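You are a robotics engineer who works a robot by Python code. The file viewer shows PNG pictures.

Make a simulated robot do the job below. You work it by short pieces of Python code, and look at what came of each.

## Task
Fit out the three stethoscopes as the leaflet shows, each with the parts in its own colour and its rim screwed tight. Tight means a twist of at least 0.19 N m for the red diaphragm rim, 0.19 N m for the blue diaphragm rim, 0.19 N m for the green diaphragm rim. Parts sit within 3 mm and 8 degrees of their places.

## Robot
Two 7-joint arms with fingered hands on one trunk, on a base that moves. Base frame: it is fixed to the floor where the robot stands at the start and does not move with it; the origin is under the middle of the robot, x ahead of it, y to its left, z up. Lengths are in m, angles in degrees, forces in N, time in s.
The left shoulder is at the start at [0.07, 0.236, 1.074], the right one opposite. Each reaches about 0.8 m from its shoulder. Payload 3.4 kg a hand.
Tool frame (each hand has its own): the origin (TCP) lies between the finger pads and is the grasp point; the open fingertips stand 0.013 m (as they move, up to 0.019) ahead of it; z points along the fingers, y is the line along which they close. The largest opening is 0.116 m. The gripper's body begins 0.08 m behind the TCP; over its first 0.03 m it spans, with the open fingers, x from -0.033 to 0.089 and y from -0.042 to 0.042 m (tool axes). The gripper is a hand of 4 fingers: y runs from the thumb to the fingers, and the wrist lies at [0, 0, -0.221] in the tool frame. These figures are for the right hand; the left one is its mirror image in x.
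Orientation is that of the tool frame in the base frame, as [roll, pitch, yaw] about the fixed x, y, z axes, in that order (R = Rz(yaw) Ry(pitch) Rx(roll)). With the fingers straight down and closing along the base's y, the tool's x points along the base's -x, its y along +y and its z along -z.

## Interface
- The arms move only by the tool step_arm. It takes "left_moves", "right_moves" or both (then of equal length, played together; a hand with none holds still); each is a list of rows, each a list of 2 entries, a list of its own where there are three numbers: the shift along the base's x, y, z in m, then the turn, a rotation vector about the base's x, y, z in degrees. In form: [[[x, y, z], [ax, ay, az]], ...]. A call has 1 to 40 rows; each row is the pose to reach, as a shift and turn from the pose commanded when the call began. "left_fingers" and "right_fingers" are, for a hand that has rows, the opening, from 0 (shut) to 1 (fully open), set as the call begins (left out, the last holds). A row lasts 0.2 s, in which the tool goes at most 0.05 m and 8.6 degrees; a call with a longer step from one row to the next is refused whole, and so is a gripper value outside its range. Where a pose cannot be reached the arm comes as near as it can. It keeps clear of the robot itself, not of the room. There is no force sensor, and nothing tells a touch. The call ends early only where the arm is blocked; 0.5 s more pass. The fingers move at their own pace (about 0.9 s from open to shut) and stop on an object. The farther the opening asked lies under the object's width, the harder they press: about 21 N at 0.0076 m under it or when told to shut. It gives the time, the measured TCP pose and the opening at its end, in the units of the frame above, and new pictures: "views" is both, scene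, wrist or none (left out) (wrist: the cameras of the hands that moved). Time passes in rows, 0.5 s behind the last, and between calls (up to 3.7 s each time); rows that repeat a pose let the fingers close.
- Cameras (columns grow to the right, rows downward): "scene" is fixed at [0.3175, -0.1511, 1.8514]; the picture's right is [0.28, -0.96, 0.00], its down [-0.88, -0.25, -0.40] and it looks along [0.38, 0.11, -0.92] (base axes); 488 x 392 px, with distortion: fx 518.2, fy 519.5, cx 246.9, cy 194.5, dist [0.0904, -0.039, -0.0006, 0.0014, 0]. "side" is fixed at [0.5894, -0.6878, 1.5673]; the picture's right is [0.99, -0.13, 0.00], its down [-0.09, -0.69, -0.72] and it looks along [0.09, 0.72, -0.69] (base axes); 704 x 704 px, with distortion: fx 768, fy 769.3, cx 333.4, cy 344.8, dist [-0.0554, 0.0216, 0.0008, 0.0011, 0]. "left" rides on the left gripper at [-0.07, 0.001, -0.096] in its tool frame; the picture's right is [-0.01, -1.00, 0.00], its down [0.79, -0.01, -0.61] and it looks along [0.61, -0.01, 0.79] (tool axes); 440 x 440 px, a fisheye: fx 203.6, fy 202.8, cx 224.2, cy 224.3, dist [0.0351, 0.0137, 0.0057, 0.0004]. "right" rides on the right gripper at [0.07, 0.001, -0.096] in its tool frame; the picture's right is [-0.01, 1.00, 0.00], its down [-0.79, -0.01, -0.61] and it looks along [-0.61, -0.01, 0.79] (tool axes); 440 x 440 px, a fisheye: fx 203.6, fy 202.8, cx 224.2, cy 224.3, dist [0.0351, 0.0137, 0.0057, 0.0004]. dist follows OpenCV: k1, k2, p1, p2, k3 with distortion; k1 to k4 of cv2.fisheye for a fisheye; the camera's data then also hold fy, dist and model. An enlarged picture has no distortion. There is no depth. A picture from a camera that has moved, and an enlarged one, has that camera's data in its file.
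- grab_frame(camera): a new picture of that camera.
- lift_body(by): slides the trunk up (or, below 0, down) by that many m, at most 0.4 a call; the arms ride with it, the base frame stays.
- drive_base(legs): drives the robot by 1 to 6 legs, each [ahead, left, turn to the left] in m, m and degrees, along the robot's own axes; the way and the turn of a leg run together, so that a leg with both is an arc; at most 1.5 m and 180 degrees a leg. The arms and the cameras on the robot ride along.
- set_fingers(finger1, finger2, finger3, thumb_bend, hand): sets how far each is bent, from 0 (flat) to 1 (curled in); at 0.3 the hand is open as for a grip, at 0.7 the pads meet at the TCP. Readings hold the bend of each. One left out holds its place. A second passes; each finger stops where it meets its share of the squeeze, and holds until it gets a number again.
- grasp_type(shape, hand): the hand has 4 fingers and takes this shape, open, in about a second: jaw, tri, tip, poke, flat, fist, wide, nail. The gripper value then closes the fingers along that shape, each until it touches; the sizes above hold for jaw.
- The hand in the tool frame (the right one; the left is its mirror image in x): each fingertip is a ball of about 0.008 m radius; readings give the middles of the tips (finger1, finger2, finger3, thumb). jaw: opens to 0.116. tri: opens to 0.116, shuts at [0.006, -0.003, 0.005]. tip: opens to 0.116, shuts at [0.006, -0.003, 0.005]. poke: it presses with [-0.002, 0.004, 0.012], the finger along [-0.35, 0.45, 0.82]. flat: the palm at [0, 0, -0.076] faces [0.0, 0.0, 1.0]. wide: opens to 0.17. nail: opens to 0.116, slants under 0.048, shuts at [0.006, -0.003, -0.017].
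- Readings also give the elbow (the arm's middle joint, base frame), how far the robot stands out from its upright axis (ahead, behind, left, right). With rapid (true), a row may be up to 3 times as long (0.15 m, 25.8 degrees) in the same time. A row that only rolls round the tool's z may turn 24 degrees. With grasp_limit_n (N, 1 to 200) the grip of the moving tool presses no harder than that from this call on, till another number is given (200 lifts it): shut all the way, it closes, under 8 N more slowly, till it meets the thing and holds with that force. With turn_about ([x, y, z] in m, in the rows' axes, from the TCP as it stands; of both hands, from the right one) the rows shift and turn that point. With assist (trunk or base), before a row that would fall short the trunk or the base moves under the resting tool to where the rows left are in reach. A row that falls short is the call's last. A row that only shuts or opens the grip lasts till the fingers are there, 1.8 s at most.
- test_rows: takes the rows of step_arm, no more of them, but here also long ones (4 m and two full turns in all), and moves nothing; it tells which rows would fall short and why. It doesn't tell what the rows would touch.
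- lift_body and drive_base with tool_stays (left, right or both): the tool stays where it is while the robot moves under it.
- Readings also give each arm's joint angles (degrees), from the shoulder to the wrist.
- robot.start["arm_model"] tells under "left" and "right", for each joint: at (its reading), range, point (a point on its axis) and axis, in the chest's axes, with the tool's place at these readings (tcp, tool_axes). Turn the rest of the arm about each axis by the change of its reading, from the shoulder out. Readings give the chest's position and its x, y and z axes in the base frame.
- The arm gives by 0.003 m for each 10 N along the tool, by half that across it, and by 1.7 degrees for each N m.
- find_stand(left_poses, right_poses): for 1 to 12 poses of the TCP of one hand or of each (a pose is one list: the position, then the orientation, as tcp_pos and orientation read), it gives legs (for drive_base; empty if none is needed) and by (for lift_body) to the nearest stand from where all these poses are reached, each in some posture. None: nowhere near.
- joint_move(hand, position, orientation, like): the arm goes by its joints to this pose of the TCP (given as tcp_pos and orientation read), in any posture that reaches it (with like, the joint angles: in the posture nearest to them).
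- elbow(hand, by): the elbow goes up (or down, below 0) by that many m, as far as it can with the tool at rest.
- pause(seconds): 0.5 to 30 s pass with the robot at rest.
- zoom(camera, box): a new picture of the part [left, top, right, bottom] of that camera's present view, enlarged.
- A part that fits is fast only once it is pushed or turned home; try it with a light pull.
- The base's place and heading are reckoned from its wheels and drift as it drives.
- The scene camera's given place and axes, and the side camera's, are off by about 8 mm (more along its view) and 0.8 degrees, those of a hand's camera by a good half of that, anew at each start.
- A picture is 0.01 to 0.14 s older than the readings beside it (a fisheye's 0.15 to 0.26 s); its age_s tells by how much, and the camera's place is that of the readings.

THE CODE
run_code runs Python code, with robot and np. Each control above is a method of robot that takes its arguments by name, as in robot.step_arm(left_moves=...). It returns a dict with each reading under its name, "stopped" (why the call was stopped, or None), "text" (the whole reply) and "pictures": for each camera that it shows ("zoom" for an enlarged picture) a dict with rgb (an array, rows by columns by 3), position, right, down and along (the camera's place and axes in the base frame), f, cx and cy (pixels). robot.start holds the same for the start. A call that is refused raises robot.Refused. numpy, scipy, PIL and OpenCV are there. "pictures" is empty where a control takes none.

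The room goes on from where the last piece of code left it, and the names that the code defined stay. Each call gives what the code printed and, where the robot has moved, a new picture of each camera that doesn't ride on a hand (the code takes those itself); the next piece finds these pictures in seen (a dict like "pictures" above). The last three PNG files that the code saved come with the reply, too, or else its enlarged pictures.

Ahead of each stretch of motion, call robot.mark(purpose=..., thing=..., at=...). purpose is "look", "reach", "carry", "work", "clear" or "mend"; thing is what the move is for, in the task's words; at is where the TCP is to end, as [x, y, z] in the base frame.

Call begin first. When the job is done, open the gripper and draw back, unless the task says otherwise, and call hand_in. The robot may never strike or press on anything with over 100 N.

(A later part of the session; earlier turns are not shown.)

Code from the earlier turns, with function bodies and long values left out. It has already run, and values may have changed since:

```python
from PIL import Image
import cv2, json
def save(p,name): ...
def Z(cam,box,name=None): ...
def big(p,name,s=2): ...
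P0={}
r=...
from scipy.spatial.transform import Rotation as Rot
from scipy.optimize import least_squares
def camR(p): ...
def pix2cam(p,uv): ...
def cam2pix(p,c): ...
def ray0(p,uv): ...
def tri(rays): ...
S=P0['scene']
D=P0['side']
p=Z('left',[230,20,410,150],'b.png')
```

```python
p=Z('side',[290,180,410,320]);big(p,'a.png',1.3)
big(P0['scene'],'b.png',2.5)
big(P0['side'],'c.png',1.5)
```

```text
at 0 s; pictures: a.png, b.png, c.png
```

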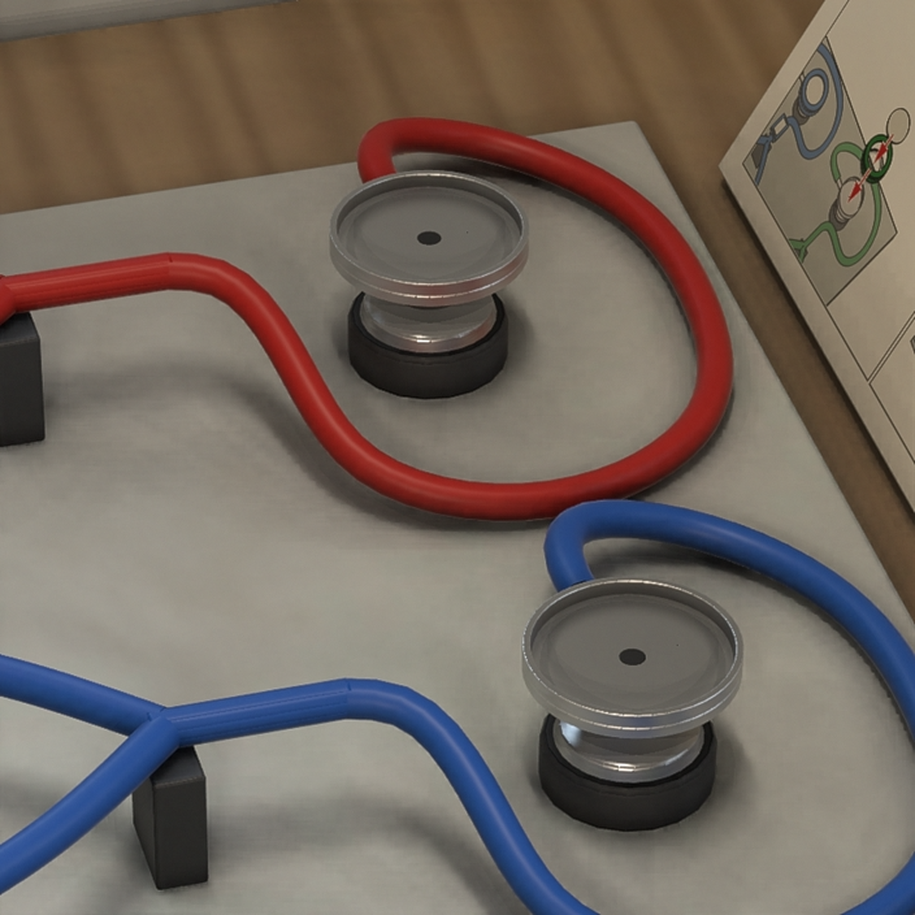

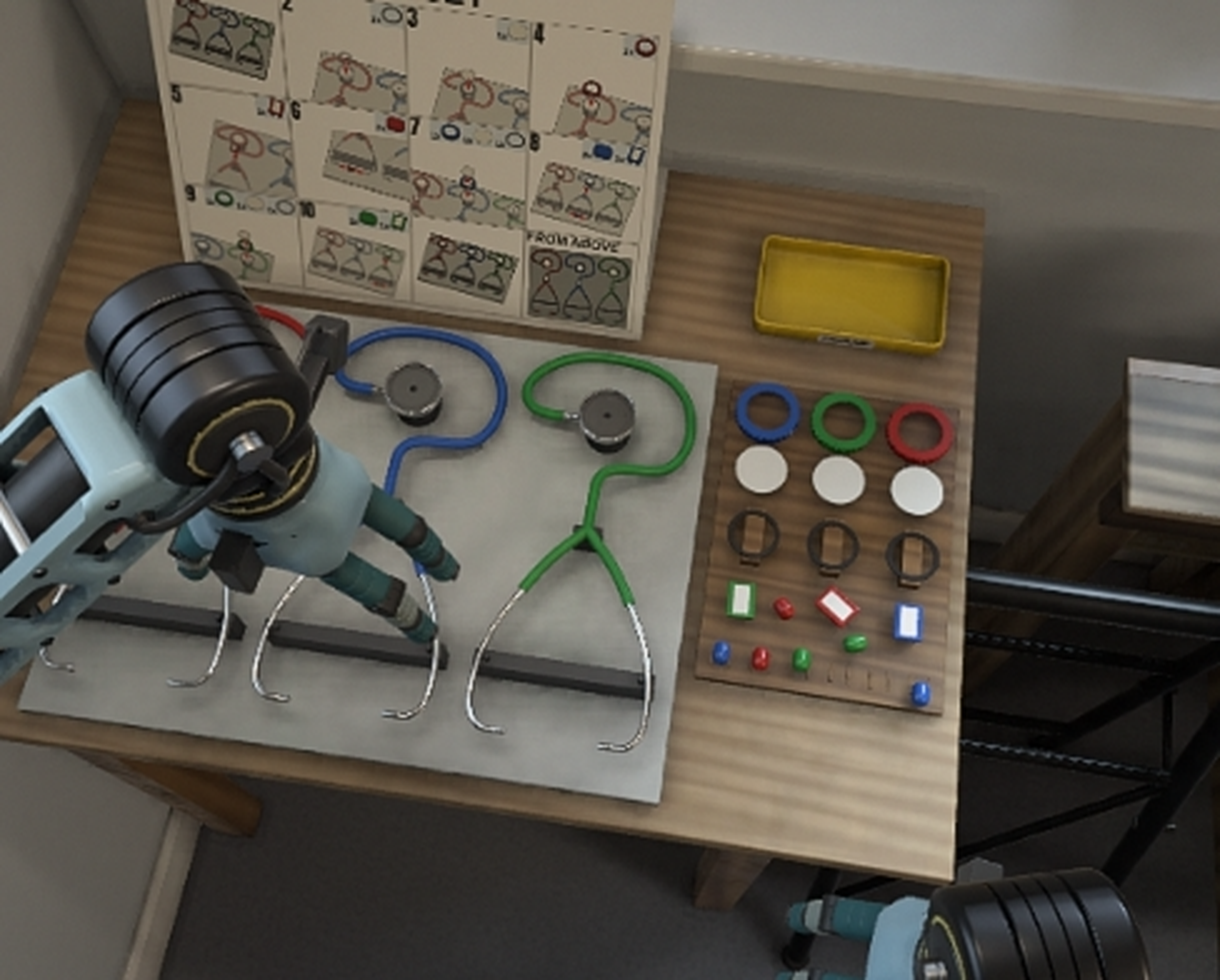

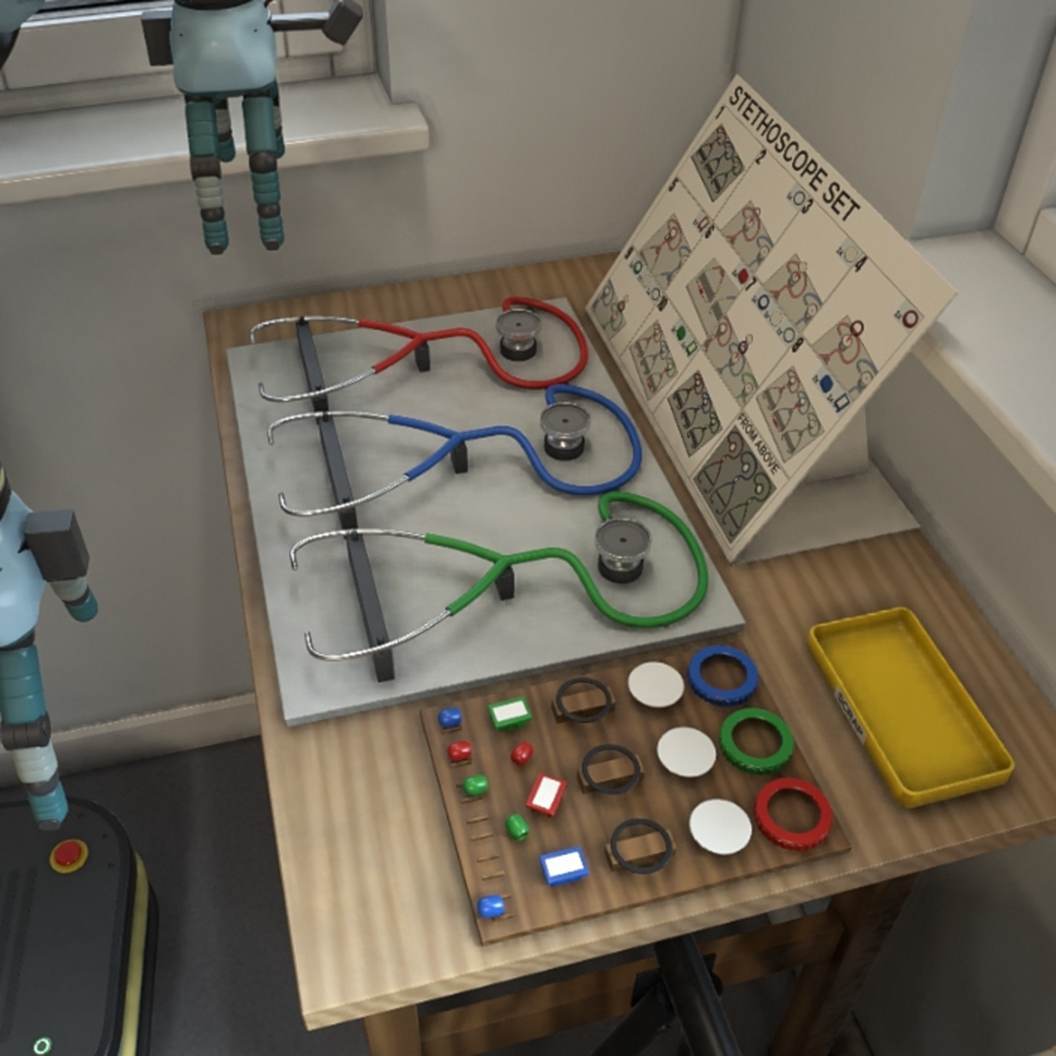

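```python
def onz(p,uv,z):
    o,d=ray0(p,uv); return (o+d*((z-o[2])/d[:,2])[:,None])
L=P0['left'];Rr=P0['right']
print('table corner NR',tri([ray0(S,np.array([953,878])/2.5),ray0(D,np.array([305,1017])/1.5),ray0(Rr,np.array([381,369])/2),ray0(L,np.array([783,288])/2)]))
print('table corner NL',tri([ray0(D,np.array([204,312])/1.5),ray0(L,np.array([168,350])/2)]))
print('plate corner NR',tri([ray0(S,np.array([659,801])/2.5),ray0(D,np.array([286,720])/1.5),ray0(L,np.array([636,271])/2)]))
print('leaflet BR',tri([ray0(S,np.array([641,338])/2.5),ray0(D,np.array([733,560])/1.5)]))
print('leaflet BL',onz(D,np.array([587,310])/1.5,0.83))
o,d=ray0(D,np.array([955,294])/1.5); print('leaflet TR candidates',[o+d[0]*t for t in (0.9,0.95,1.0,1.05)])
print('legs floor',onz(S,np.array([[258,835],[700,908],[740,905],[200,820],[150,980],[785,950]])/2.5,0))
print('legs floor R',onz(Rr,np.array([[465,253],[488,252],[682,245],[690,260],[706,180],[716,20],[430,238],[327,256]])/2,0))
print('estop',tri([ray0(D,np.array([68,852])/1.5),ray0(L,np.array([430,345])/2),ray0(Rr,np.array([646,114])/2)]))
print('base outline',onz(Rr,np.array([[483,20],[483,90],[520,140],[600,152],[650,150],[682,110],[690,30]])/2,0.2))
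print('sill',onz(D,np.array([[427,125],[415,105],[0,172]])/1.5,0.9),onz(D,np.array([[427,125],[415,105],[0,172]])/1.5,0.95))
print('wall floor',onz(D,np.array([[255,740],[60,772]])/1.5,0))
p=Z('left',[150,170,330,350],'a.png');big(p,'a.png',2)
p=Z('right',[200,0,400,200],'b.png');big(p,'b.png',2)
p=Z('side',[90,0,250,180],'c.png')
```

```text
table corner NR (array([ 0.5033, -0.3654,  0.8205]), [0.0067, 0.0027, 0.0086, 0.0006])
table corner NL (array([0.404 , 0.4282, 0.8473]), [0.0028, 0.0028])
plate corner NR (array([ 0.4953, -0.134 ,  0.838 ]), [0.0026, 0.0019, 0.0009])
leaflet BR (array([ 0.8867, -0.0102,  0.8362]), [0.0009, 0.0009])
leaflet BL [[0.8321 0.4031 0.83  ]]
leaflet TR candidates [array([ 1.0059, -0.0306,  1.1149]), array([1.029 , 0.0059, 1.0898]), array([1.0522, 0.0424, 1.0647]), array([1.0753, 0.0789, 1.0395])]
legs floor [[ 0.4519  0.404   0.    ]
 [ 0.5257 -0.2078  0.    ]
 [ 0.5446 -0.2589  0.    ]
 [ 0.4494  0.4886  0.    ]
 [ 0.2441  0.4676  0.    ]
 [ 0.5065 -0.3296  0.    ]]
legs floor R [[ 0.5279 -0.2557  0.    ]
 [ 0.5243 -0.1908  0.    ]
 [ 0.4527  0.4044  0.    ]
 [ 0.4955  0.4434  0.    ]
 [ 0.2441  0.4489  0.    ]
 [-0.2203  0.4206  0.    ]
 [ 0.4835 -0.3532  0.    ]
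 [ 0.5195 -0.6517  0.    ]]
estop (array([0.1474, 0.1171, 0.267 ]), [0.0071, 0.006, 0.0067])
base outline [[-0.0394 -0.2277  0.2   ]
 [ 0.1178 -0.2271  0.2   ]
 [ 0.2265 -0.1454  0.2   ]
 [ 0.2362  0.0383  0.2   ]
 [ 0.2131  0.1603  0.2   ]
 [ 0.1038  0.2313  0.2   ]
 [-0.0876  0.2335  0.2   ]]
sill [[0.6809 0.7553 0.9   ]
 [0.6699 0.8192 0.9   ]
 [0.1411 0.7027 0.9   ]] [[0.6741 0.6472 0.95  ]
 [0.6638 0.7063 0.95  ]
 [0.1747 0.5985 0.95  ]]
wall floor [[0.3335 0.465  0.    ]
 [0.0205 0.4409 0.    ]]
at 0 s; pictures: a.png, b.png, c.png
```

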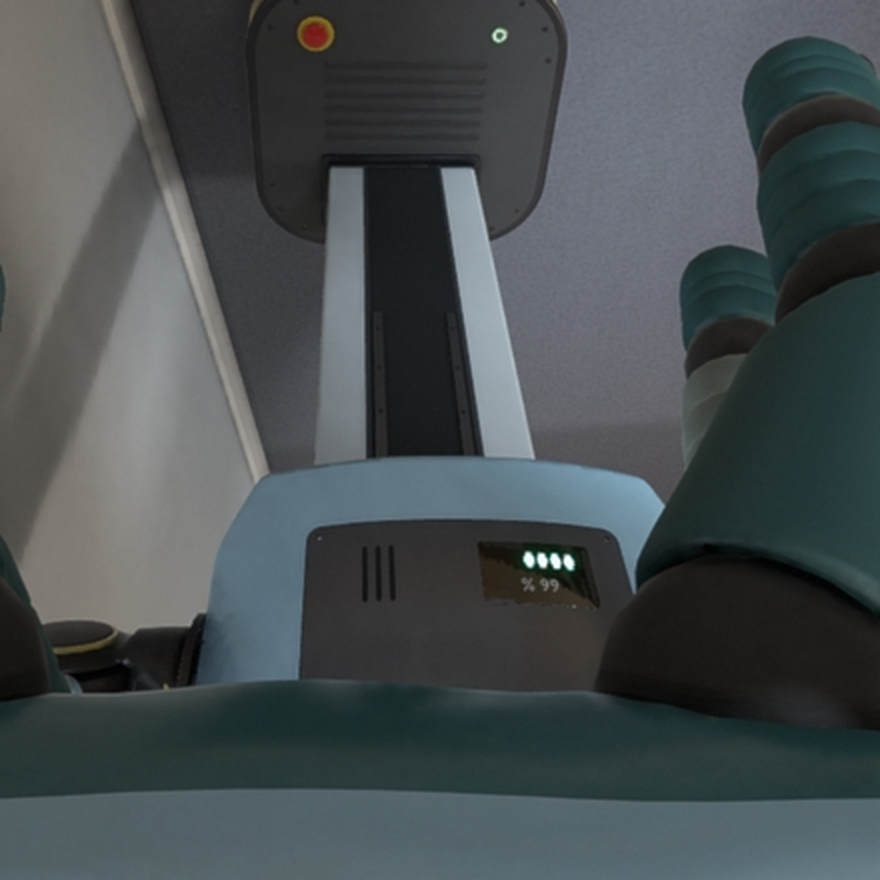

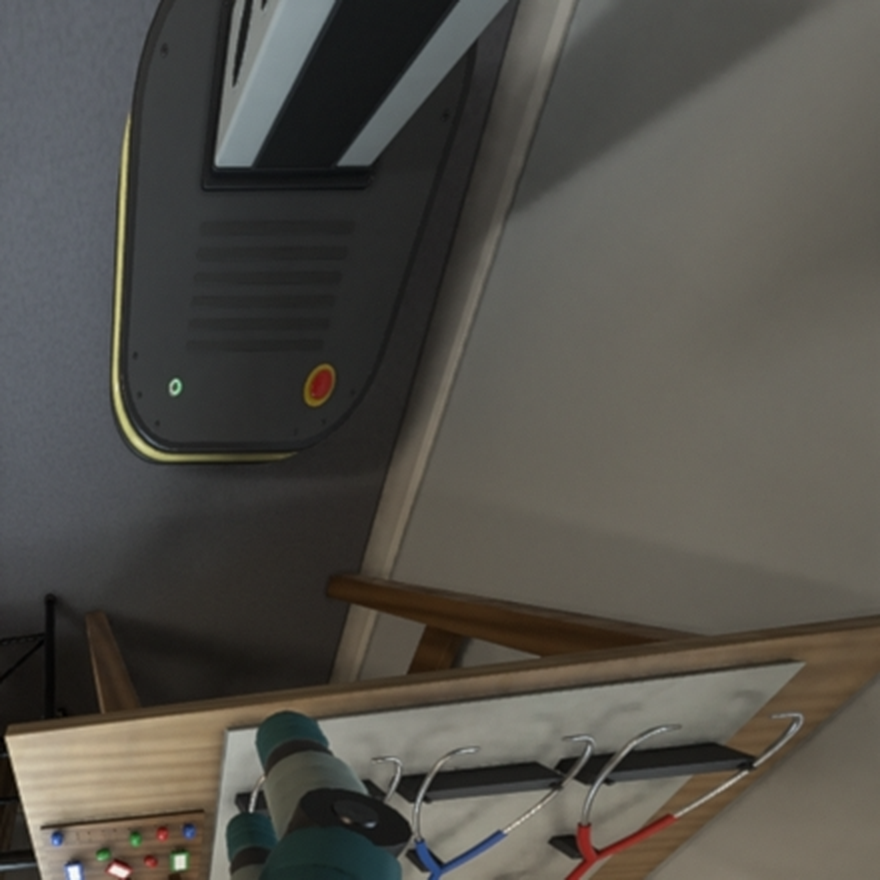

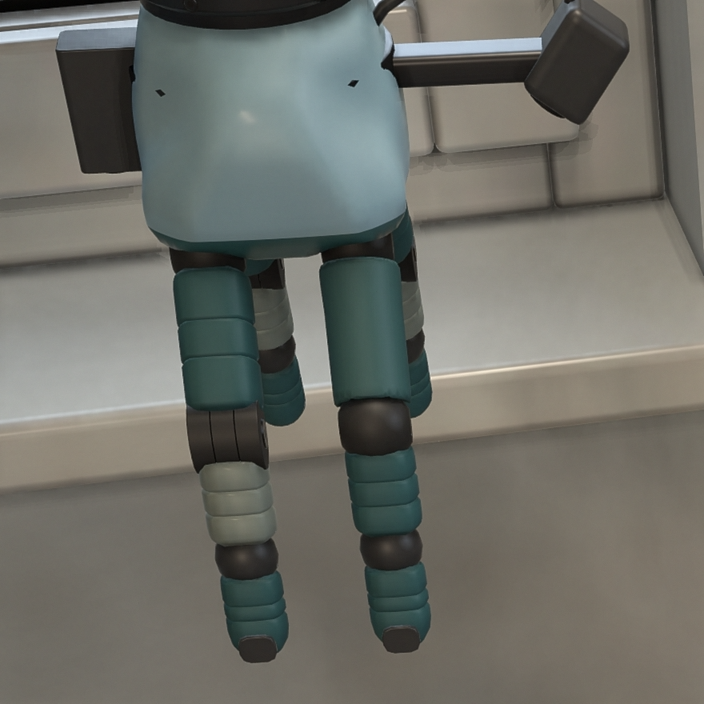

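```python
AM=robot.start['arm_model']
def fk(side,q):
    m=AM[side]; T=np.eye(4); pts=[]
    for i in range(7):
        a=np.array(m['axis'][i]);a=a/np.linalg.norm(a);p=np.array(m['point'][i])
        pts.append((T@np.r_[p,1])[:3])
        R=Rot.from_rotvec(a*np.radians(q[i]-m['at'][i])).as_matrix()
        Ti=np.eye(4);Ti[:3,:3]=R;Ti[:3,3]=p-R@p; T=T@Ti
    tcp=(T@np.r_[m['tcp'],1])[:3]; Rt=T[:3,:3]@np.array(m['tool_axes']).T
    return tcp,Rt,np.array(pts)
def Rz(a): return Rot.from_euler('z',a,degrees=True).as_matrix()
def Rdown(psi):  # psi: azimuth of tool x (camera side)
    return Rz(psi)@np.diag([1,-1,-1.])
def ik(side,pos,R,q0,w=0.002):
    rg=np.array(AM[side]['range'])
    def f(q):
        t,Rt,_=fk(side,q)
        return np.r_[(t-pos)*100,Rot.from_matrix(Rt@R.T).as_rotvec()*20,(q-q0)*w]
    s=least_squares(f,np.clip(q0,rg[:,0]+1,rg[:,1]-1),bounds=(rg[:,0],rg[:,1]))
    t,Rt,pts=fk(side,s.x)
    return s.x,np.linalg.norm(t-pos),pts
m=AM['right'];pp=np.array(m['point']);print(np.linalg.norm(pp[3]-pp[1]),np.linalg.norm(pp[5]-pp[3]))
for j4 in (2,20,30,40,144):
    t,Rt,pts=fk('right',[0,30,0,j4,0,0,0]);print(j4,np.linalg.norm(pts[5]-pts[1]))
T={'rrim':(0.861,-0.266,0.84),'brim':(0.843,-0.135,0.84),'rchest':(0.742,0.32,0.88),'bchest':(0.764,0.156,0.88),'gchest':(0.785,-0.007,0.88),'btip':(0.634,-0.311,0.84),'btip1':(0.622,-0.151,0.84),'rtubeL':(0.465,0.316,0.88),'btubeR':(0.495,0.087,0.88),'gtubeL':(0.508,-0.01,0.88),'gtubeR':(0.517,-0.077,0.88)}
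def evalstand(bx,by,th,lift):
    print('stand',bx,by,th,lift)
    C=np.array([bx,by,1.074+lift]);
    for n,p in T.items():
        pc=Rz(-th)@(np.array(p)-C); w=pc+[0,0,0.221]
        q,e,pts=ik('right',pc,Rdown(187.5-th),np.array([20,80,20,90,-30,80,60.]))
        print('%8s d=%.3f'%(n,np.linalg.norm(w-pp[1])),q.round(0),round(e,4),'elbow',(Rz(th)@pts[3]+C).round(2))
evalstand(0.17,0.06,35,0.1)
r=robot.test_rows(left_moves=[[[-0.1,0,0.2],[0,-60,0]]]);print(r['text'])
poses=[[list(p),[180,0,187.5]] for p in T.values()]
try:
    r=robot.find_stand(right_poses=poses);print(r['text'])
except Exception as e: print(e)
```

```text
0.2749685436554516 0.3047583961107553
2 0.5777827699658373
20 0.5780973700942884
30 0.5721239181638225
40 0.5618084036160134
144 0.23459842222503743
stand 0.17 0.06 35 0.1
    rrim d=0.542 [  25.   73.  -23.   53. -104.   83.   89.] 0.0 elbow [ 0.56 -0.27  1.1 ]
    brim d=0.498 [  26.   68.  -24.   73. -110.   88.  111.] 0.0 elbow [ 0.56 -0.25  1.08]
  rchest d=0.568 [-66. 147.  47.  90. -69.  45. 162.] 0.075 elbow [ 0.62 -0.07  1.26]
  bchest d=0.481 [  52.   35.  -43.   80. -124.  103.  145.] 0.0 elbow [ 0.6  -0.1   1.05]
  gchest d=0.440 [-46. 136.   6.  93. -49.  47. 126.] 0.0 elbow [ 0.6  -0.15  1.29]
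    btip d=0.367 [ -2. 131. -71. 113. -33.  22.  71.] 0.0 elbow [ 0.5  -0.27  1.33]
   btip1 d=0.291 [  3. 124. -50. 131. -88.  34. 141.] 0.0 elbow [ 0.51 -0.28  1.31]
  rtubeL d=0.429 [-66. 147.  53. 115. -64.  42. 172.] 0.0801 elbow [ 0.62 -0.07  1.26]
  btubeR d=0.237 [-37. 147.  18. 138. -63.  34. 172.] 0.0195 elbow [ 0.57 -0.12  1.35]
  gtubeL d=0.185 [-30. 147.  -0. 144. -72.  30. 172.] 0.0222 elbow [ 0.56 -0.14  1.36]
  gtubeR d=0.174 [  9. 116. -41. 144. -88.  55. 157.] 0.0285 elbow [ 0.51 -0.3   1.28]
every row is in reach
left fingertips at the last pose, as now bent (base frame): [[0.418, 0.138, 1.387], [0.399, 0.138, 1.354], [0.399, 0.006, 1.354], [0.418, 0.006, 1.387]]
a pose must be a list of 6 entries
at 0 s; pictures: scene, side
```

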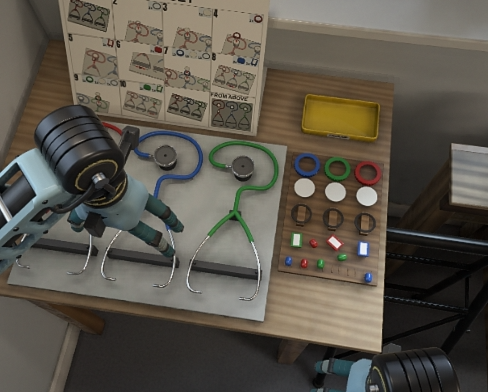

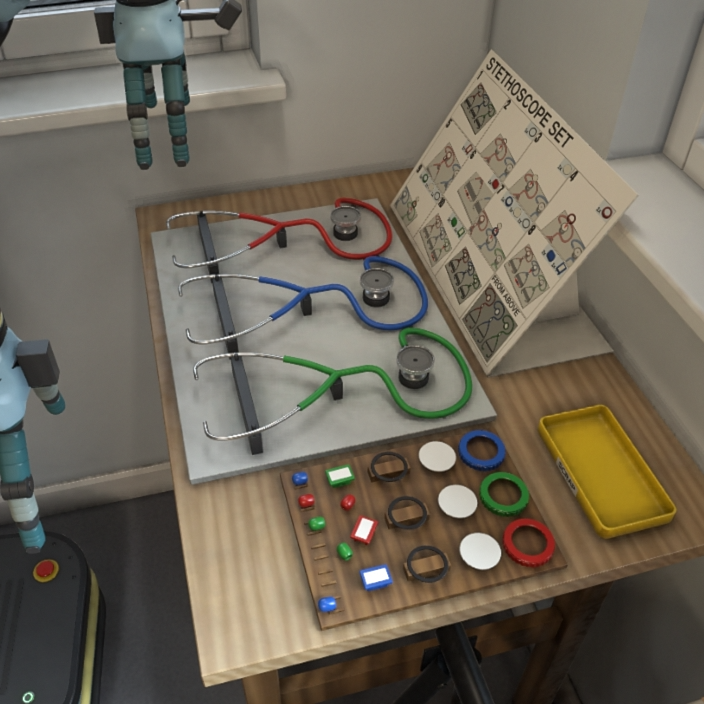

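```python
def evalstand(bx,by,th,lift,psi=300):
    print('stand',bx,by,th,lift)
    C=np.array([bx,by,1.074+lift]);
    for n,p in T.items():
        pc=Rz(-th)@(np.array(p)-C); w=pc+[0,0,0.221]
        q,e,pts=ik('right',pc,Rdown(psi-th),np.array([30,70,-10,80,-90,80,0.]))
        print('%8s d=%.3f'%(n,np.linalg.norm(w-pp[1])),q.round(0),round(e,4),'elbow',(Rz(th)@pts[3]+C).round(2))
evalstand(0.185,0.046,40,0.0)
evalstand(0.185,0.046,40,0.3)
C=np.array([0.003,0,1.074])
Rl=Rot.from_rotvec([0,-70,0],degrees=True).as_matrix()@Rdown(180)
q,e,pts=ik('left',np.array([0.40,0.05,1.45])-C,Rl,np.array(AM['left']['at']));print(q,e,pts+C)
print((Rz(40)@(pts+C).T).T+[0.185,0.046,0])
r=robot.test_rows(left_moves=[[[-0.105,-0.02,0.276],[0,-70,0]]]);print(r['text'])
poses=[list(p)+[180,0,300] for p in list(T.values())[:7]]
r=robot.find_stand(right_poses=poses);print(r['text'])
# wall and sill from the left camera and the side camera
p=Z('left',[0,100,150,380],'a.png');big(p,'a.png',2)
```

```text
stand 0.185 0.046 40 0.0
    rrim d=0.505 [ 26. 102. -44.  70. -73.  78. -19.] 0.0 elbow [ 0.56 -0.3   1.12]
    brim d=0.458 [ 20.  94. -26.  87. -86.  84.   5.] 0.0 elbow [ 0.58 -0.29  1.09]
  rchest d=0.543 [  75.   12.  -49.   52. -126.  108.   39.] 0.0 elbow [0.62 0.05 1.02]
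  bchest d=0.451 [  59.   43.  -40.   89. -115.  115.   41.] 0.0 elbow [ 0.65 -0.1   0.98]
  gchest d=0.407 [  35.   73.  -21.  102. -101.  107.   29.] 0.0 elbow [ 0.61 -0.24  1.02]
    btip d=0.331 [ 68. 147. -89. 122. -80.  71. -17.] 0.0002 elbow [ 0.35 -0.35  1.15]
   btip1 d=0.242 [ 43. 138. -67. 142. -77.  58.  17.] 0.0 elbow [ 0.42 -0.32  1.22]
  rtubeL d=0.415 [  68.    8.  -64.  100. -110.  115.   93.] 0.0 elbow [0.59 0.07 0.98]
  btubeR d=0.209 [ 55.  51. -50. 144. -90. 115.  96.] 0.0115 elbow [ 0.64 -0.14  0.98]
  gtubeL d=0.147 [ 30.  78. -22. 144. -77. 109.  73.] 0.0411 elbow [ 0.6  -0.26  1.03]
  gtubeR d=0.133 [ 48. 121. -50. 144. -63.  82.  36.] 0.0485 elbow [ 0.48 -0.33  1.17]
stand 0.185 0.046 40 0.3
    rrim d=0.594 [  30.   50.  -29.   12. -106.   57.  -44.] 0.0077 elbow [ 0.61 -0.17  1.23]
    brim d=0.555 [  20.   52.  -31.   45. -113.   62.  -11.] 0.0 elbow [ 0.59 -0.19  1.21]
  rchest d=0.607 [  59.   -3.  -56.   11. -131.   62.   24.] 0.0144 elbow [0.55 0.09 1.25]
  bchest d=0.527 [  36.   30.  -45.   61. -134.   77.   27.] 0.0 elbow [ 0.59 -0.08  1.19]
  gchest d=0.490 [  17.   53.  -34.   76. -123.   72.   18.] 0.0 elbow [ 0.58 -0.2   1.21]
    btip d=0.455 [-13.  93. -69.  88. -59.   9. -21.] 0.0 elbow [ 0.57 -0.3   1.36]
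   btip1 d=0.396 [ -20.   84.  -44.  105. -126.   34.   47.] 0.0 elbow [ 0.56 -0.3   1.32]
  rtubeL d=0.496 [  28.    2.  -61.   74. -154.   87.   66.] 0.0 elbow [0.49 0.01 1.14]
  btubeR d=0.343 [  -4.   41.  -46.  119. -156.   85.   62.] 0.0 elbow [ 0.5  -0.21  1.15]
  gtubeL d=0.309 [ -25.   58.  -32.  127. -153.   72.   61.] 0.0 elbow [ 0.5  -0.29  1.22]
  gtubeR d=0.303 [ -29.   79.  -37.  129. -150.   53.   72.] 0.0 elbow [ 0.55 -0.3   1.3 ]
[167.0779  15.4561 -93.4885  70.8122 -82.932   90.831  -34.8675] 7.724694773170618e-06 [[0.0704 0.1702 1.0741]
 [0.0704 0.2371 1.074 ]
 [0.0879 0.259  1.1511]
 [0.1322 0.2827 1.3381]
 [0.1545 0.2193 1.4138]
 [0.1919 0.0499 1.5257]
 [0.2436 0.05   1.5069]]
[[0.1295 0.2216 1.0741]
 [0.0865 0.2729 1.074 ]
 [0.0858 0.3009 1.1511]
 [0.1045 0.3475 1.3381]
 [0.1624 0.3133 1.4138]
 [0.2999 0.2076 1.5257]
 [0.3395 0.2409 1.5069]]
every row is in reach
left fingertips at the last pose, as now bent (base frame): [[0.41, 0.118, 1.466], [0.397, 0.118, 1.43], [0.397, -0.014, 1.43], [0.41, -0.014, 1.466]]
legs: [[0.3, 0.15, 0.0], [0.0, 0.0, 15.0]]
by: 0.1
at 0 s; pictures: scene, side, a.png
```

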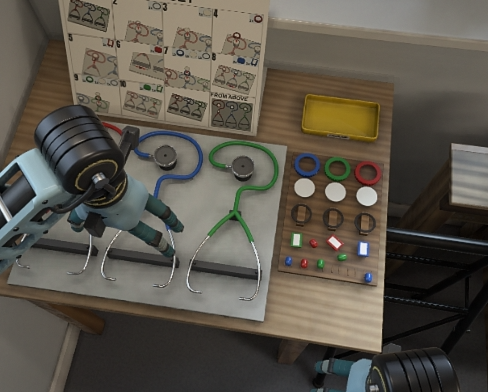

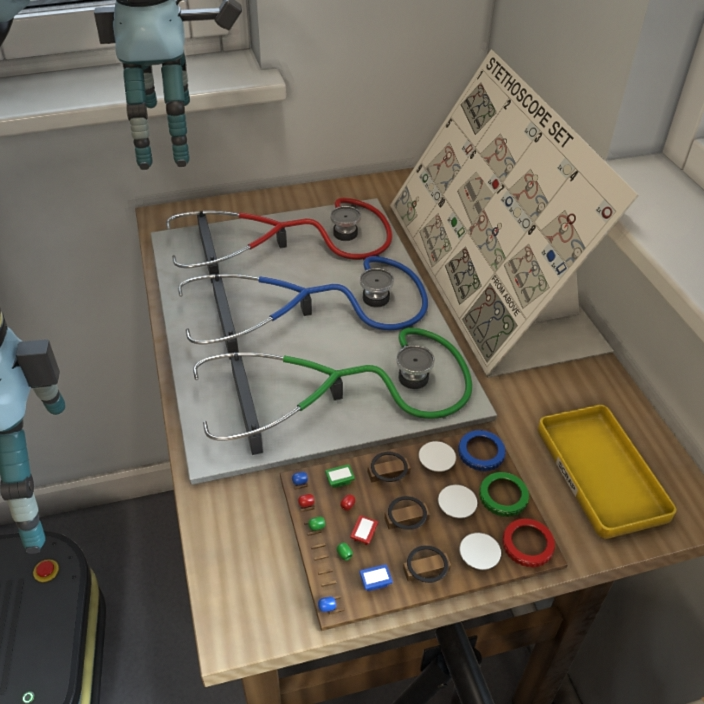

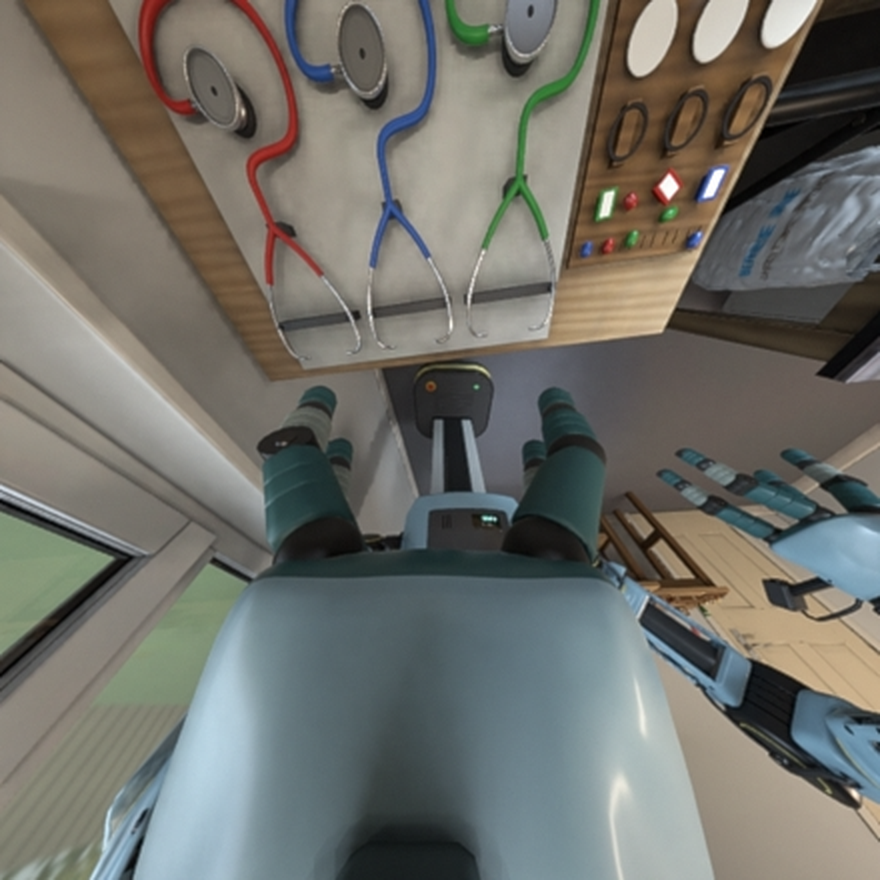

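```python
# sill edge check
o1,d1=ray0(L,np.array([[2,262],[100,395]])/2); n=np.cross(d1[0],d1[1])
o,d=ray0(D,np.array([[425,128],[5,180]])/1.5); print('sill',[o+di*((o1-o)@n)/(di@n) for di in d])
def eul(o): return Rot.from_euler('xyz',o,degrees=True).as_matrix()
def rv(R): return Rot.from_matrix(R).as_rotvec(degrees=True)
def Rv(v): return Rot.from_rotvec(v,degrees=True).as_matrix()
def smooth(n):
    t=np.arange(1,n+1)/n; return 0.5-0.5*np.cos(np.pi*t)
robot.mark(purpose='clear',thing='left hand, out of the way above the stethoscopes',at=[0.40,0.05,1.44])
rows=[[(np.array([-0.105,-0.02,0.266])*s).tolist(),(np.array([0,-70,0])*s).tolist()] for s in smooth(14)]
r=robot.step_arm(left_moves=rows);print(r['text'])
```

```text
sill [array([0.659 , 0.4442, 1.0407]), array([0.3442, 0.0779, 1.1937])]
time_s: 4.2
left_tcp_pos: [0.399, 0.0526, 1.4392]
left_orientation: [-179.8, 69.9, -179.7]
left_gripper_width: 0.1158
left_shape: jaw
left_bend: [0.3, 0.3, 0.3, 0.3]
left_fingertips: [[-0.0185, 0.0663, 0.0047], [0.0189, 0.0659, 0.0049], [0.0194, -0.0657, 0.0055], [-0.0191, -0.0658, 0.005]]
left_joint angles: [161.1, 17.9, -84.4, 75.3, -90.4, 96.1, -32.4]
left_elbow: [0.1536, 0.2916, 1.3277]
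right_tcp_pos: [0.3898, -0.3042, 1.0871]
right_orientation: [179.9, -0.1, -179.9]
right_gripper_width: 0.116
right_shape: jaw
right_bend: [0.3, 0.3, 0.3, 0.3]
right_fingertips: [[0.0184, 0.0659, 0.0045], [-0.0185, 0.0658, 0.0049], [-0.0195, -0.0656, 0.0046], [0.0189, -0.066, 0.0051]]
right_joint angles: [-1.6, 139.2, 19.3, 103.8, -38.7, 90.2, 113.5]
right_elbow: [0.1032, -0.4089, 1.287]
left joints allow a turn about the tool's z of: [140.0, -200.0]
trunk travel left (down, up): [-0.58, 0.36]
robot x, y, heading: [-0.0041, -0.0012, -0.0]
stands out: [0.437, 0.263, 0.359, 0.484]
chest position: [0.0018, -0.0011, 1.0735]
chest axes: [[1.0, 0.0, -0.0015], [0.0, 1.0, 0.0008], [0.0015, -0.0008, 1.0]]
at 4 s; pictures: scene, side
```

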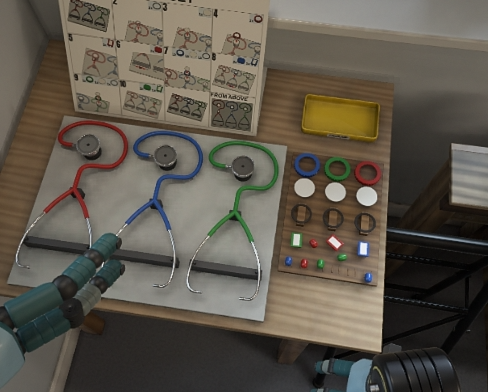

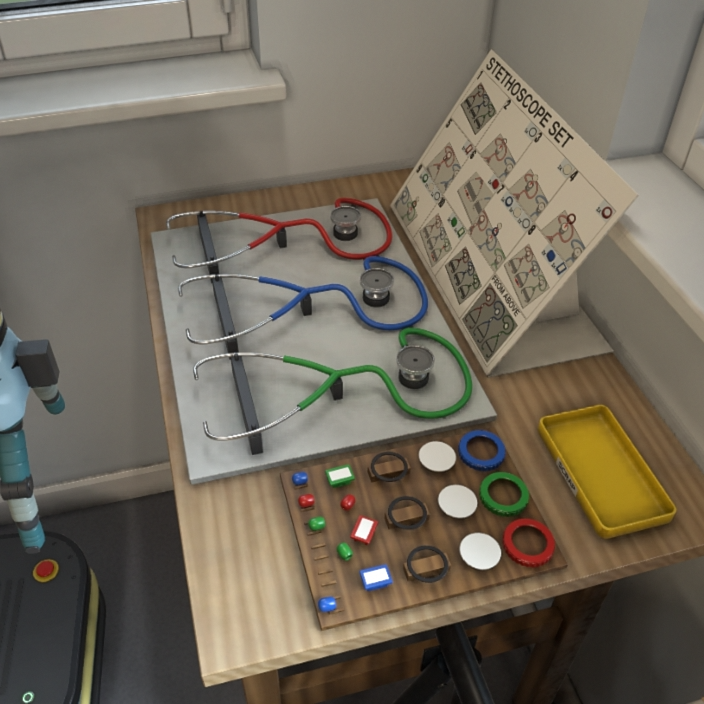

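```python
from scipy.ndimage import map_coordinates, gaussian_filter
CAL={'scene':np.zeros(6),'side':np.zeros(6),'right':np.zeros(6)}   # dpos (cam axes, m), drot (cam axes, rad)
def pose_of(p,cal=None):
    cal=CAL if cal is None else cal
    c=cal[p['cam']]; R=p['R0']; o=p['o0']
    return o+R@c[:3], R@Rot.from_rotvec(c[3:]).as_matrix()
def ray(p,uv,cal=None):
    o,R=pose_of(p,cal); return o,(R@pix2cam(p,uv).T).T
def proj(p,X,cal=None):
    o,R=pose_of(p,cal); return cam2pix(p,(np.atleast_2d(X)-o)@R)
def hit(p,uv,z,cal=None):
    o,d=ray(p,uv,cal); return o+d*((z-o[2])/d[:,2])[:,None]
def prep(p,cam):
    p['cam']=cam;p['R0']=camR(p);p['o0']=np.array(p['position'],float);return p
def G(cam): return prep(robot.grab_frame(camera=cam)['pictures'][cam],cam)
FULL={c:prep(dict(P0[c]),c) for c in ['scene','side','right']}
def ZZ(cam,box): return prep(robot.zoom(camera=cam,box=[int(round(b)) for b in box])['pictures']['zoom'],cam)
def zat(cam,X,half=None):
    full=FULL[cam] if cam!='right' else G('right')
    u,v=proj(full,X)[0]; H,W=full['rgb'].shape[:2]
    hw=half or {'scene':41,'side':59,'right':50}[cam]; hh=hw*H/W
    u=np.clip(u,hw,W-hw);v=np.clip(v,hh,H-hh)
    return ZZ(cam,[u-hw,v-hh,u+hw,v+hh])
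U=np.array([np.cos(np.radians(7.5)),np.sin(np.radians(7.5)),0]);V=np.array([-U[1],U[0],0]);EZ=np.array([0,0,1.])
W={'gch':[0.7855,-0.0074,0.873],'bch':[0.7639,0.1561,0.873],'rch':[0.7425,0.319,0.873],
   'rrim':[0.8606,-0.2659,0.844],'grim':[0.852,-0.2,0.844],'brim':[0.8428,-0.1352,0.844],
   'disc3':[0.8031,-0.2736,0.845],'disc2':[0.794,-0.208,0.845],'disc1':[0.785,-0.143,0.845],
   'ring3':[0.7426,-0.2825,0.846],'ring2':[0.734,-0.217,0.846],'ring1':[0.725,-0.151,0.846],
   'btag':[0.687,-0.289,0.846],'rtag':[0.678,-0.227,0.846],'gtag':[0.667,-0.158,0.846],
   'tipsA':[0.63,-0.18,0.841],'tipsB':[0.64,-0.28,0.841],
   'gY':[0.695,-0.021,0.878],'bY':[0.674,0.142,0.878],'rY':[0.652,0.306,0.878],
   'gT':[0.512,-0.043,0.875],'bT':[0.491,0.12,0.875],'rT':[0.469,0.283,0.875]}
W={k:np.array(v) for k,v in W.items()}
ST={}
for k,X in W.items():
    for c in ['scene','side']: ST[k,c]=zat(c,X)
def sheet(ps,name,h=440,cols=3):
    ims=[Image.fromarray(p['rgb'] if isinstance(p,dict) else p) for p in ps]
    ims=[i.resize((int(i.width*h/i.height),h),Image.LANCZOS) for i in ims]
    w=max(i.width for i in ims);rows=(len(ims)+cols-1)//cols
    o=Image.new('RGB',(w*min(cols,len(ims)),h*rows))
    for n,i in enumerate(ims): o.paste(i,((n%cols)*w,(n//cols)*h))
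    o.save(name)
sheet([ST[k,'scene'] for k in ['rch','bch','gch','rY','bY','gY','rT','bT','gT']],'a.png',392)
sheet([ST[k,'side'] for k in ['rch','bch','gch','rY','bY','gY','rT','bT','gT']],'b.png',470)
```

```text
at 4 s; pictures: a.png, b.png
```

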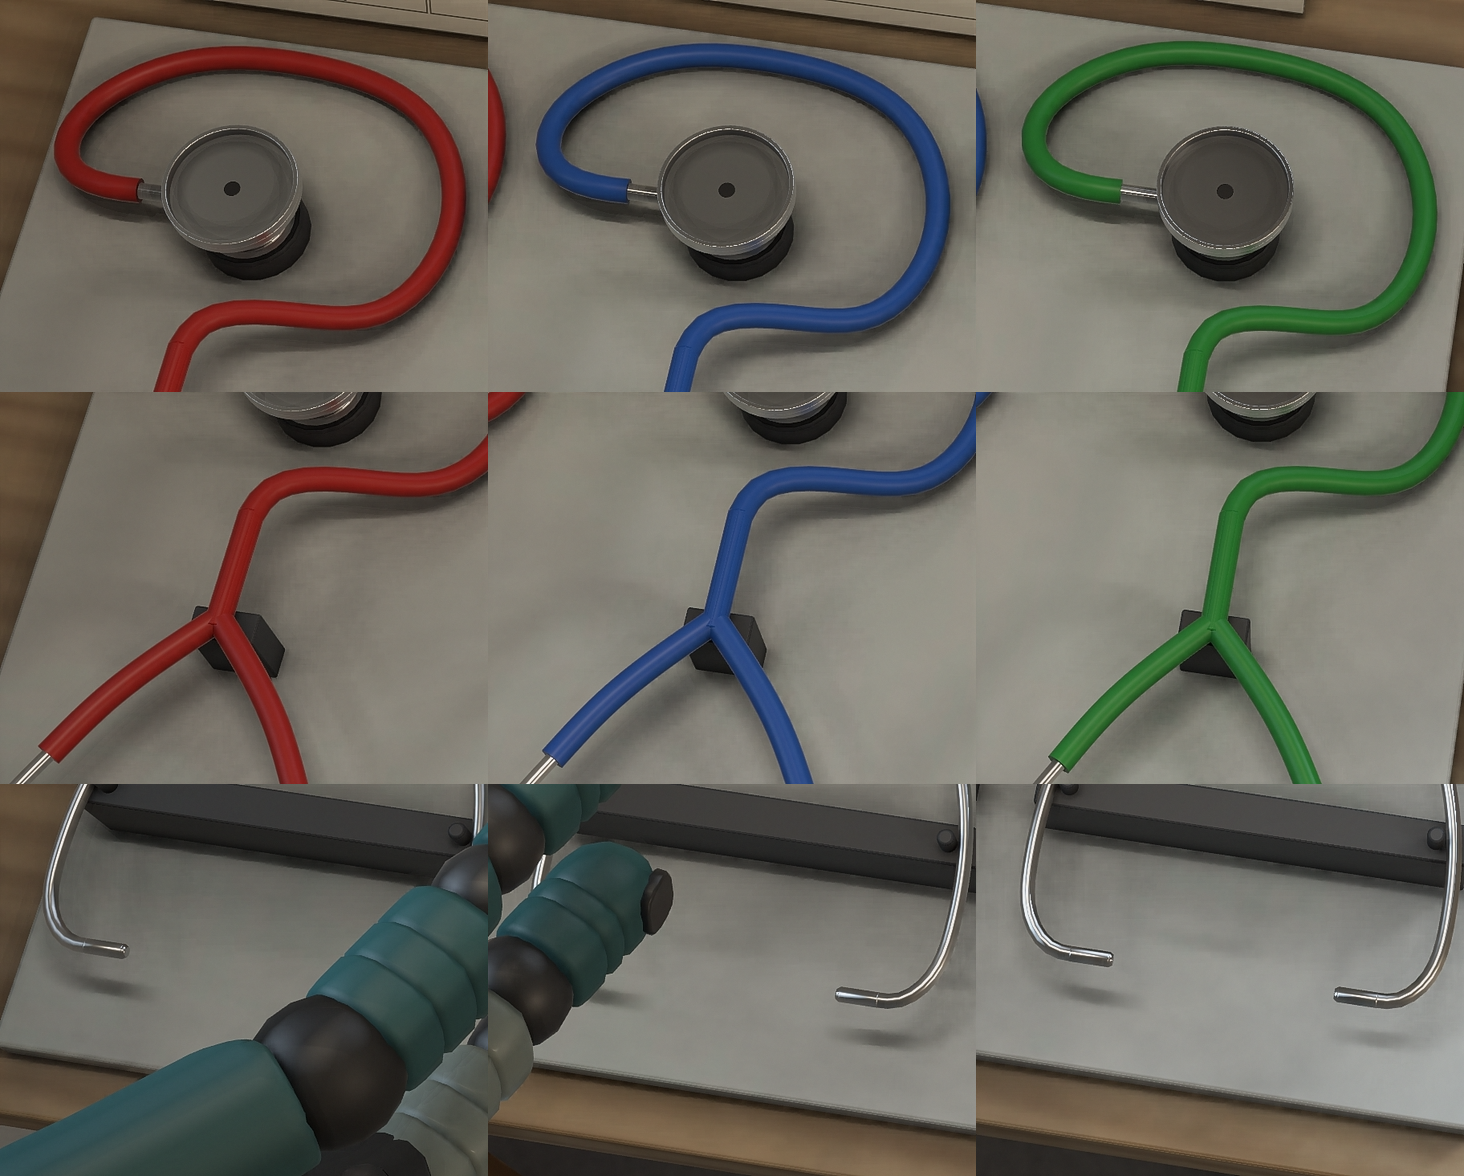

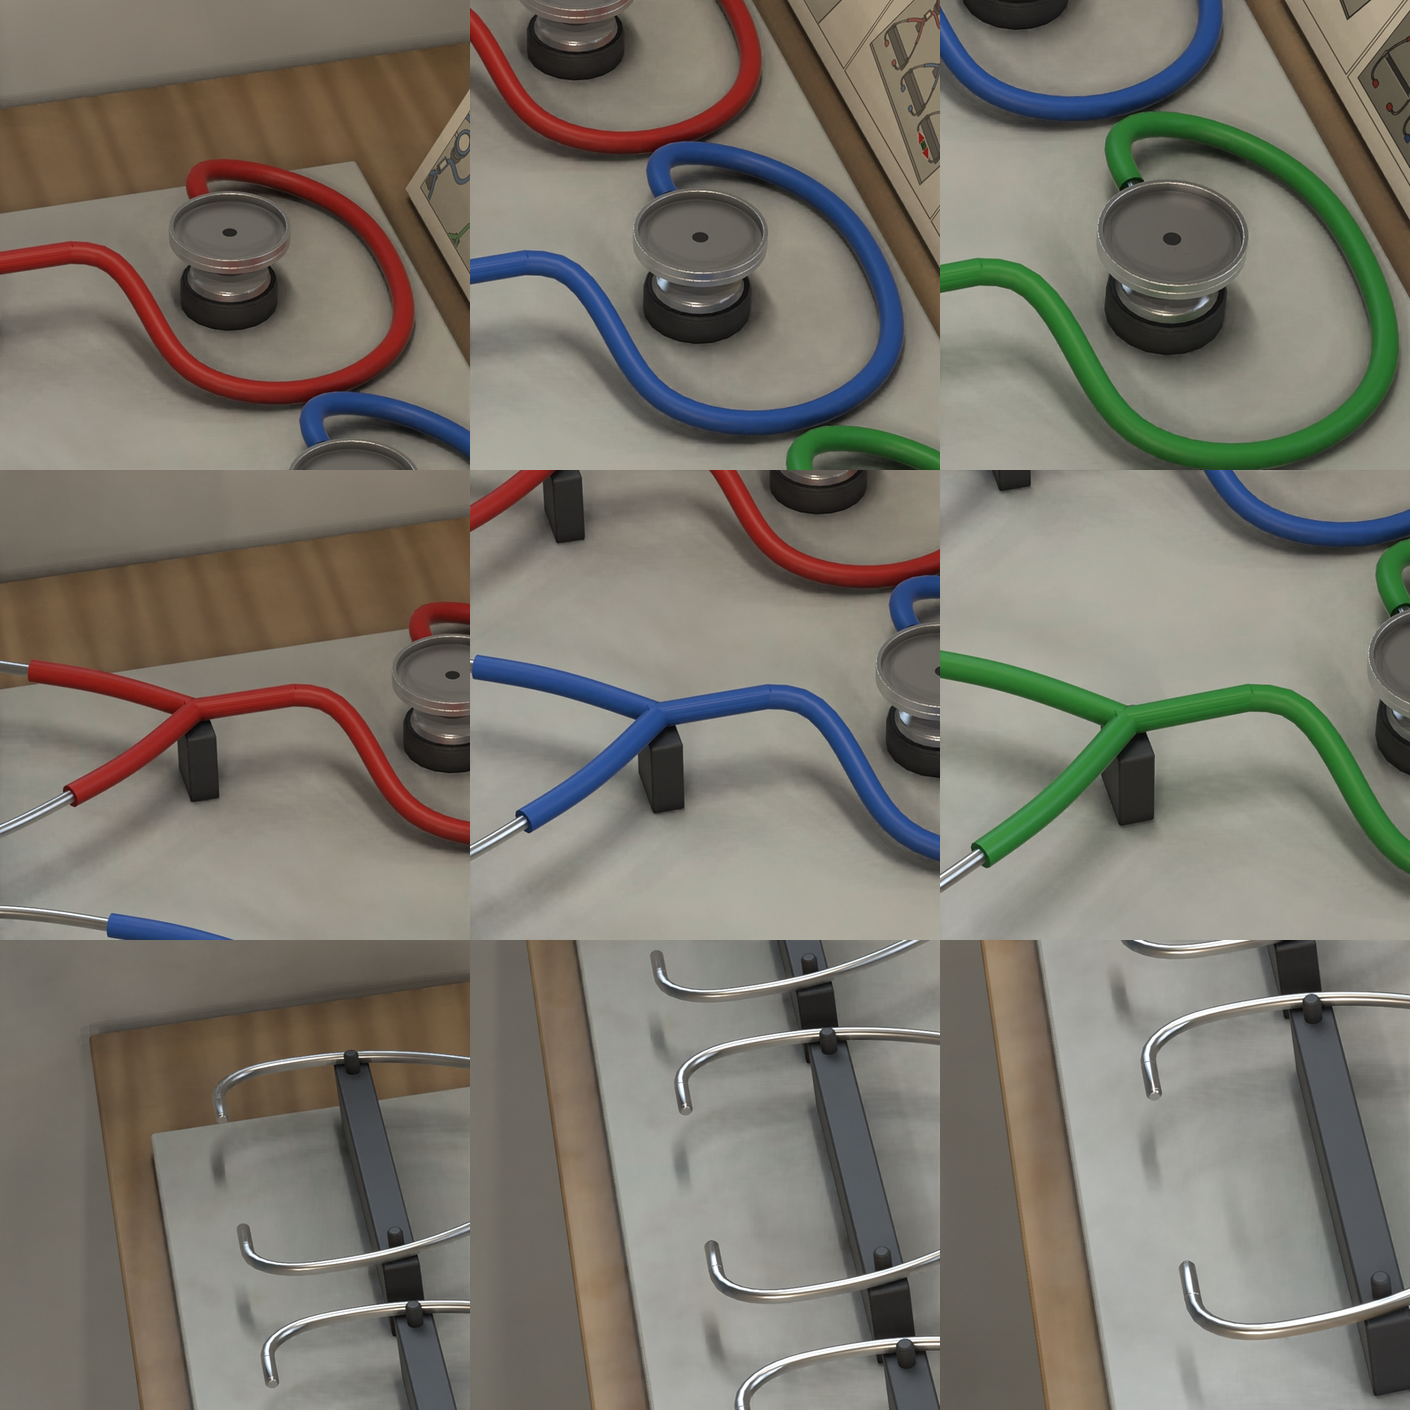

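```python
robot.mark(purpose='reach',thing='stand at the table for the parts tray and the stethoscopes',at=[0.68,0.06,1.23])
r=robot.lift_body(by=0.14);print(r['stopped'],r['chest position'])
r=robot.drive_base(legs=[[0.198,-0.021,40]]);print(r['text'])
pw=G('right');big(pw,'a.png',2)
```

```text
None [0.0028, 0.0001, 1.2128]
time_s: 9.4
left_tcp_pos: [0.4603, 0.3426, 1.5781]
left_orientation: [-180.0, 69.9, -139.8]
left_gripper_width: 0.1158
left_shape: jaw
left_bend: [0.3, 0.3, 0.3, 0.3]
left_fingertips: [[-0.0185, 0.0663, 0.0047], [0.0189, 0.0659, 0.0049], [0.0194, -0.0657, 0.0055], [-0.0191, -0.0658, 0.005]]
left_joint angles: [160.1, 17.6, -83.0, 75.0, -91.7, 97.0, -32.6]
left_elbow: [0.1216, 0.3717, 1.4649]
right_tcp_pos: [0.6836, 0.064, 1.2258]
right_orientation: [179.9, -0.3, -140.0]
right_gripper_width: 0.116
right_shape: jaw
right_bend: [0.3, 0.3, 0.3, 0.3]
right_fingertips: [[0.0184, 0.0659, 0.0045], [-0.0185, 0.0658, 0.0049], [-0.0195, -0.0656, 0.0046], [0.0189, -0.066, 0.0051]]
right_joint angles: [-1.7, 139.2, 19.4, 103.6, -38.7, 90.3, 113.4]
right_elbow: [0.5311, -0.2009, 1.4238]
trunk travel left (down, up): [-0.719, 0.221]
robot x, y, heading: [0.1866, 0.0448, 39.7]
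stands out: [0.439, 0.263, 0.359, 0.484]
chest position: [0.1911, 0.047, 1.2126]
chest axes: [[0.7666, 0.6421, -0.0028], [-0.6421, 0.7666, 0.0006], [0.0025, 0.0013, 1.0]]
at 9 s; pictures: scene, side, a.png
```

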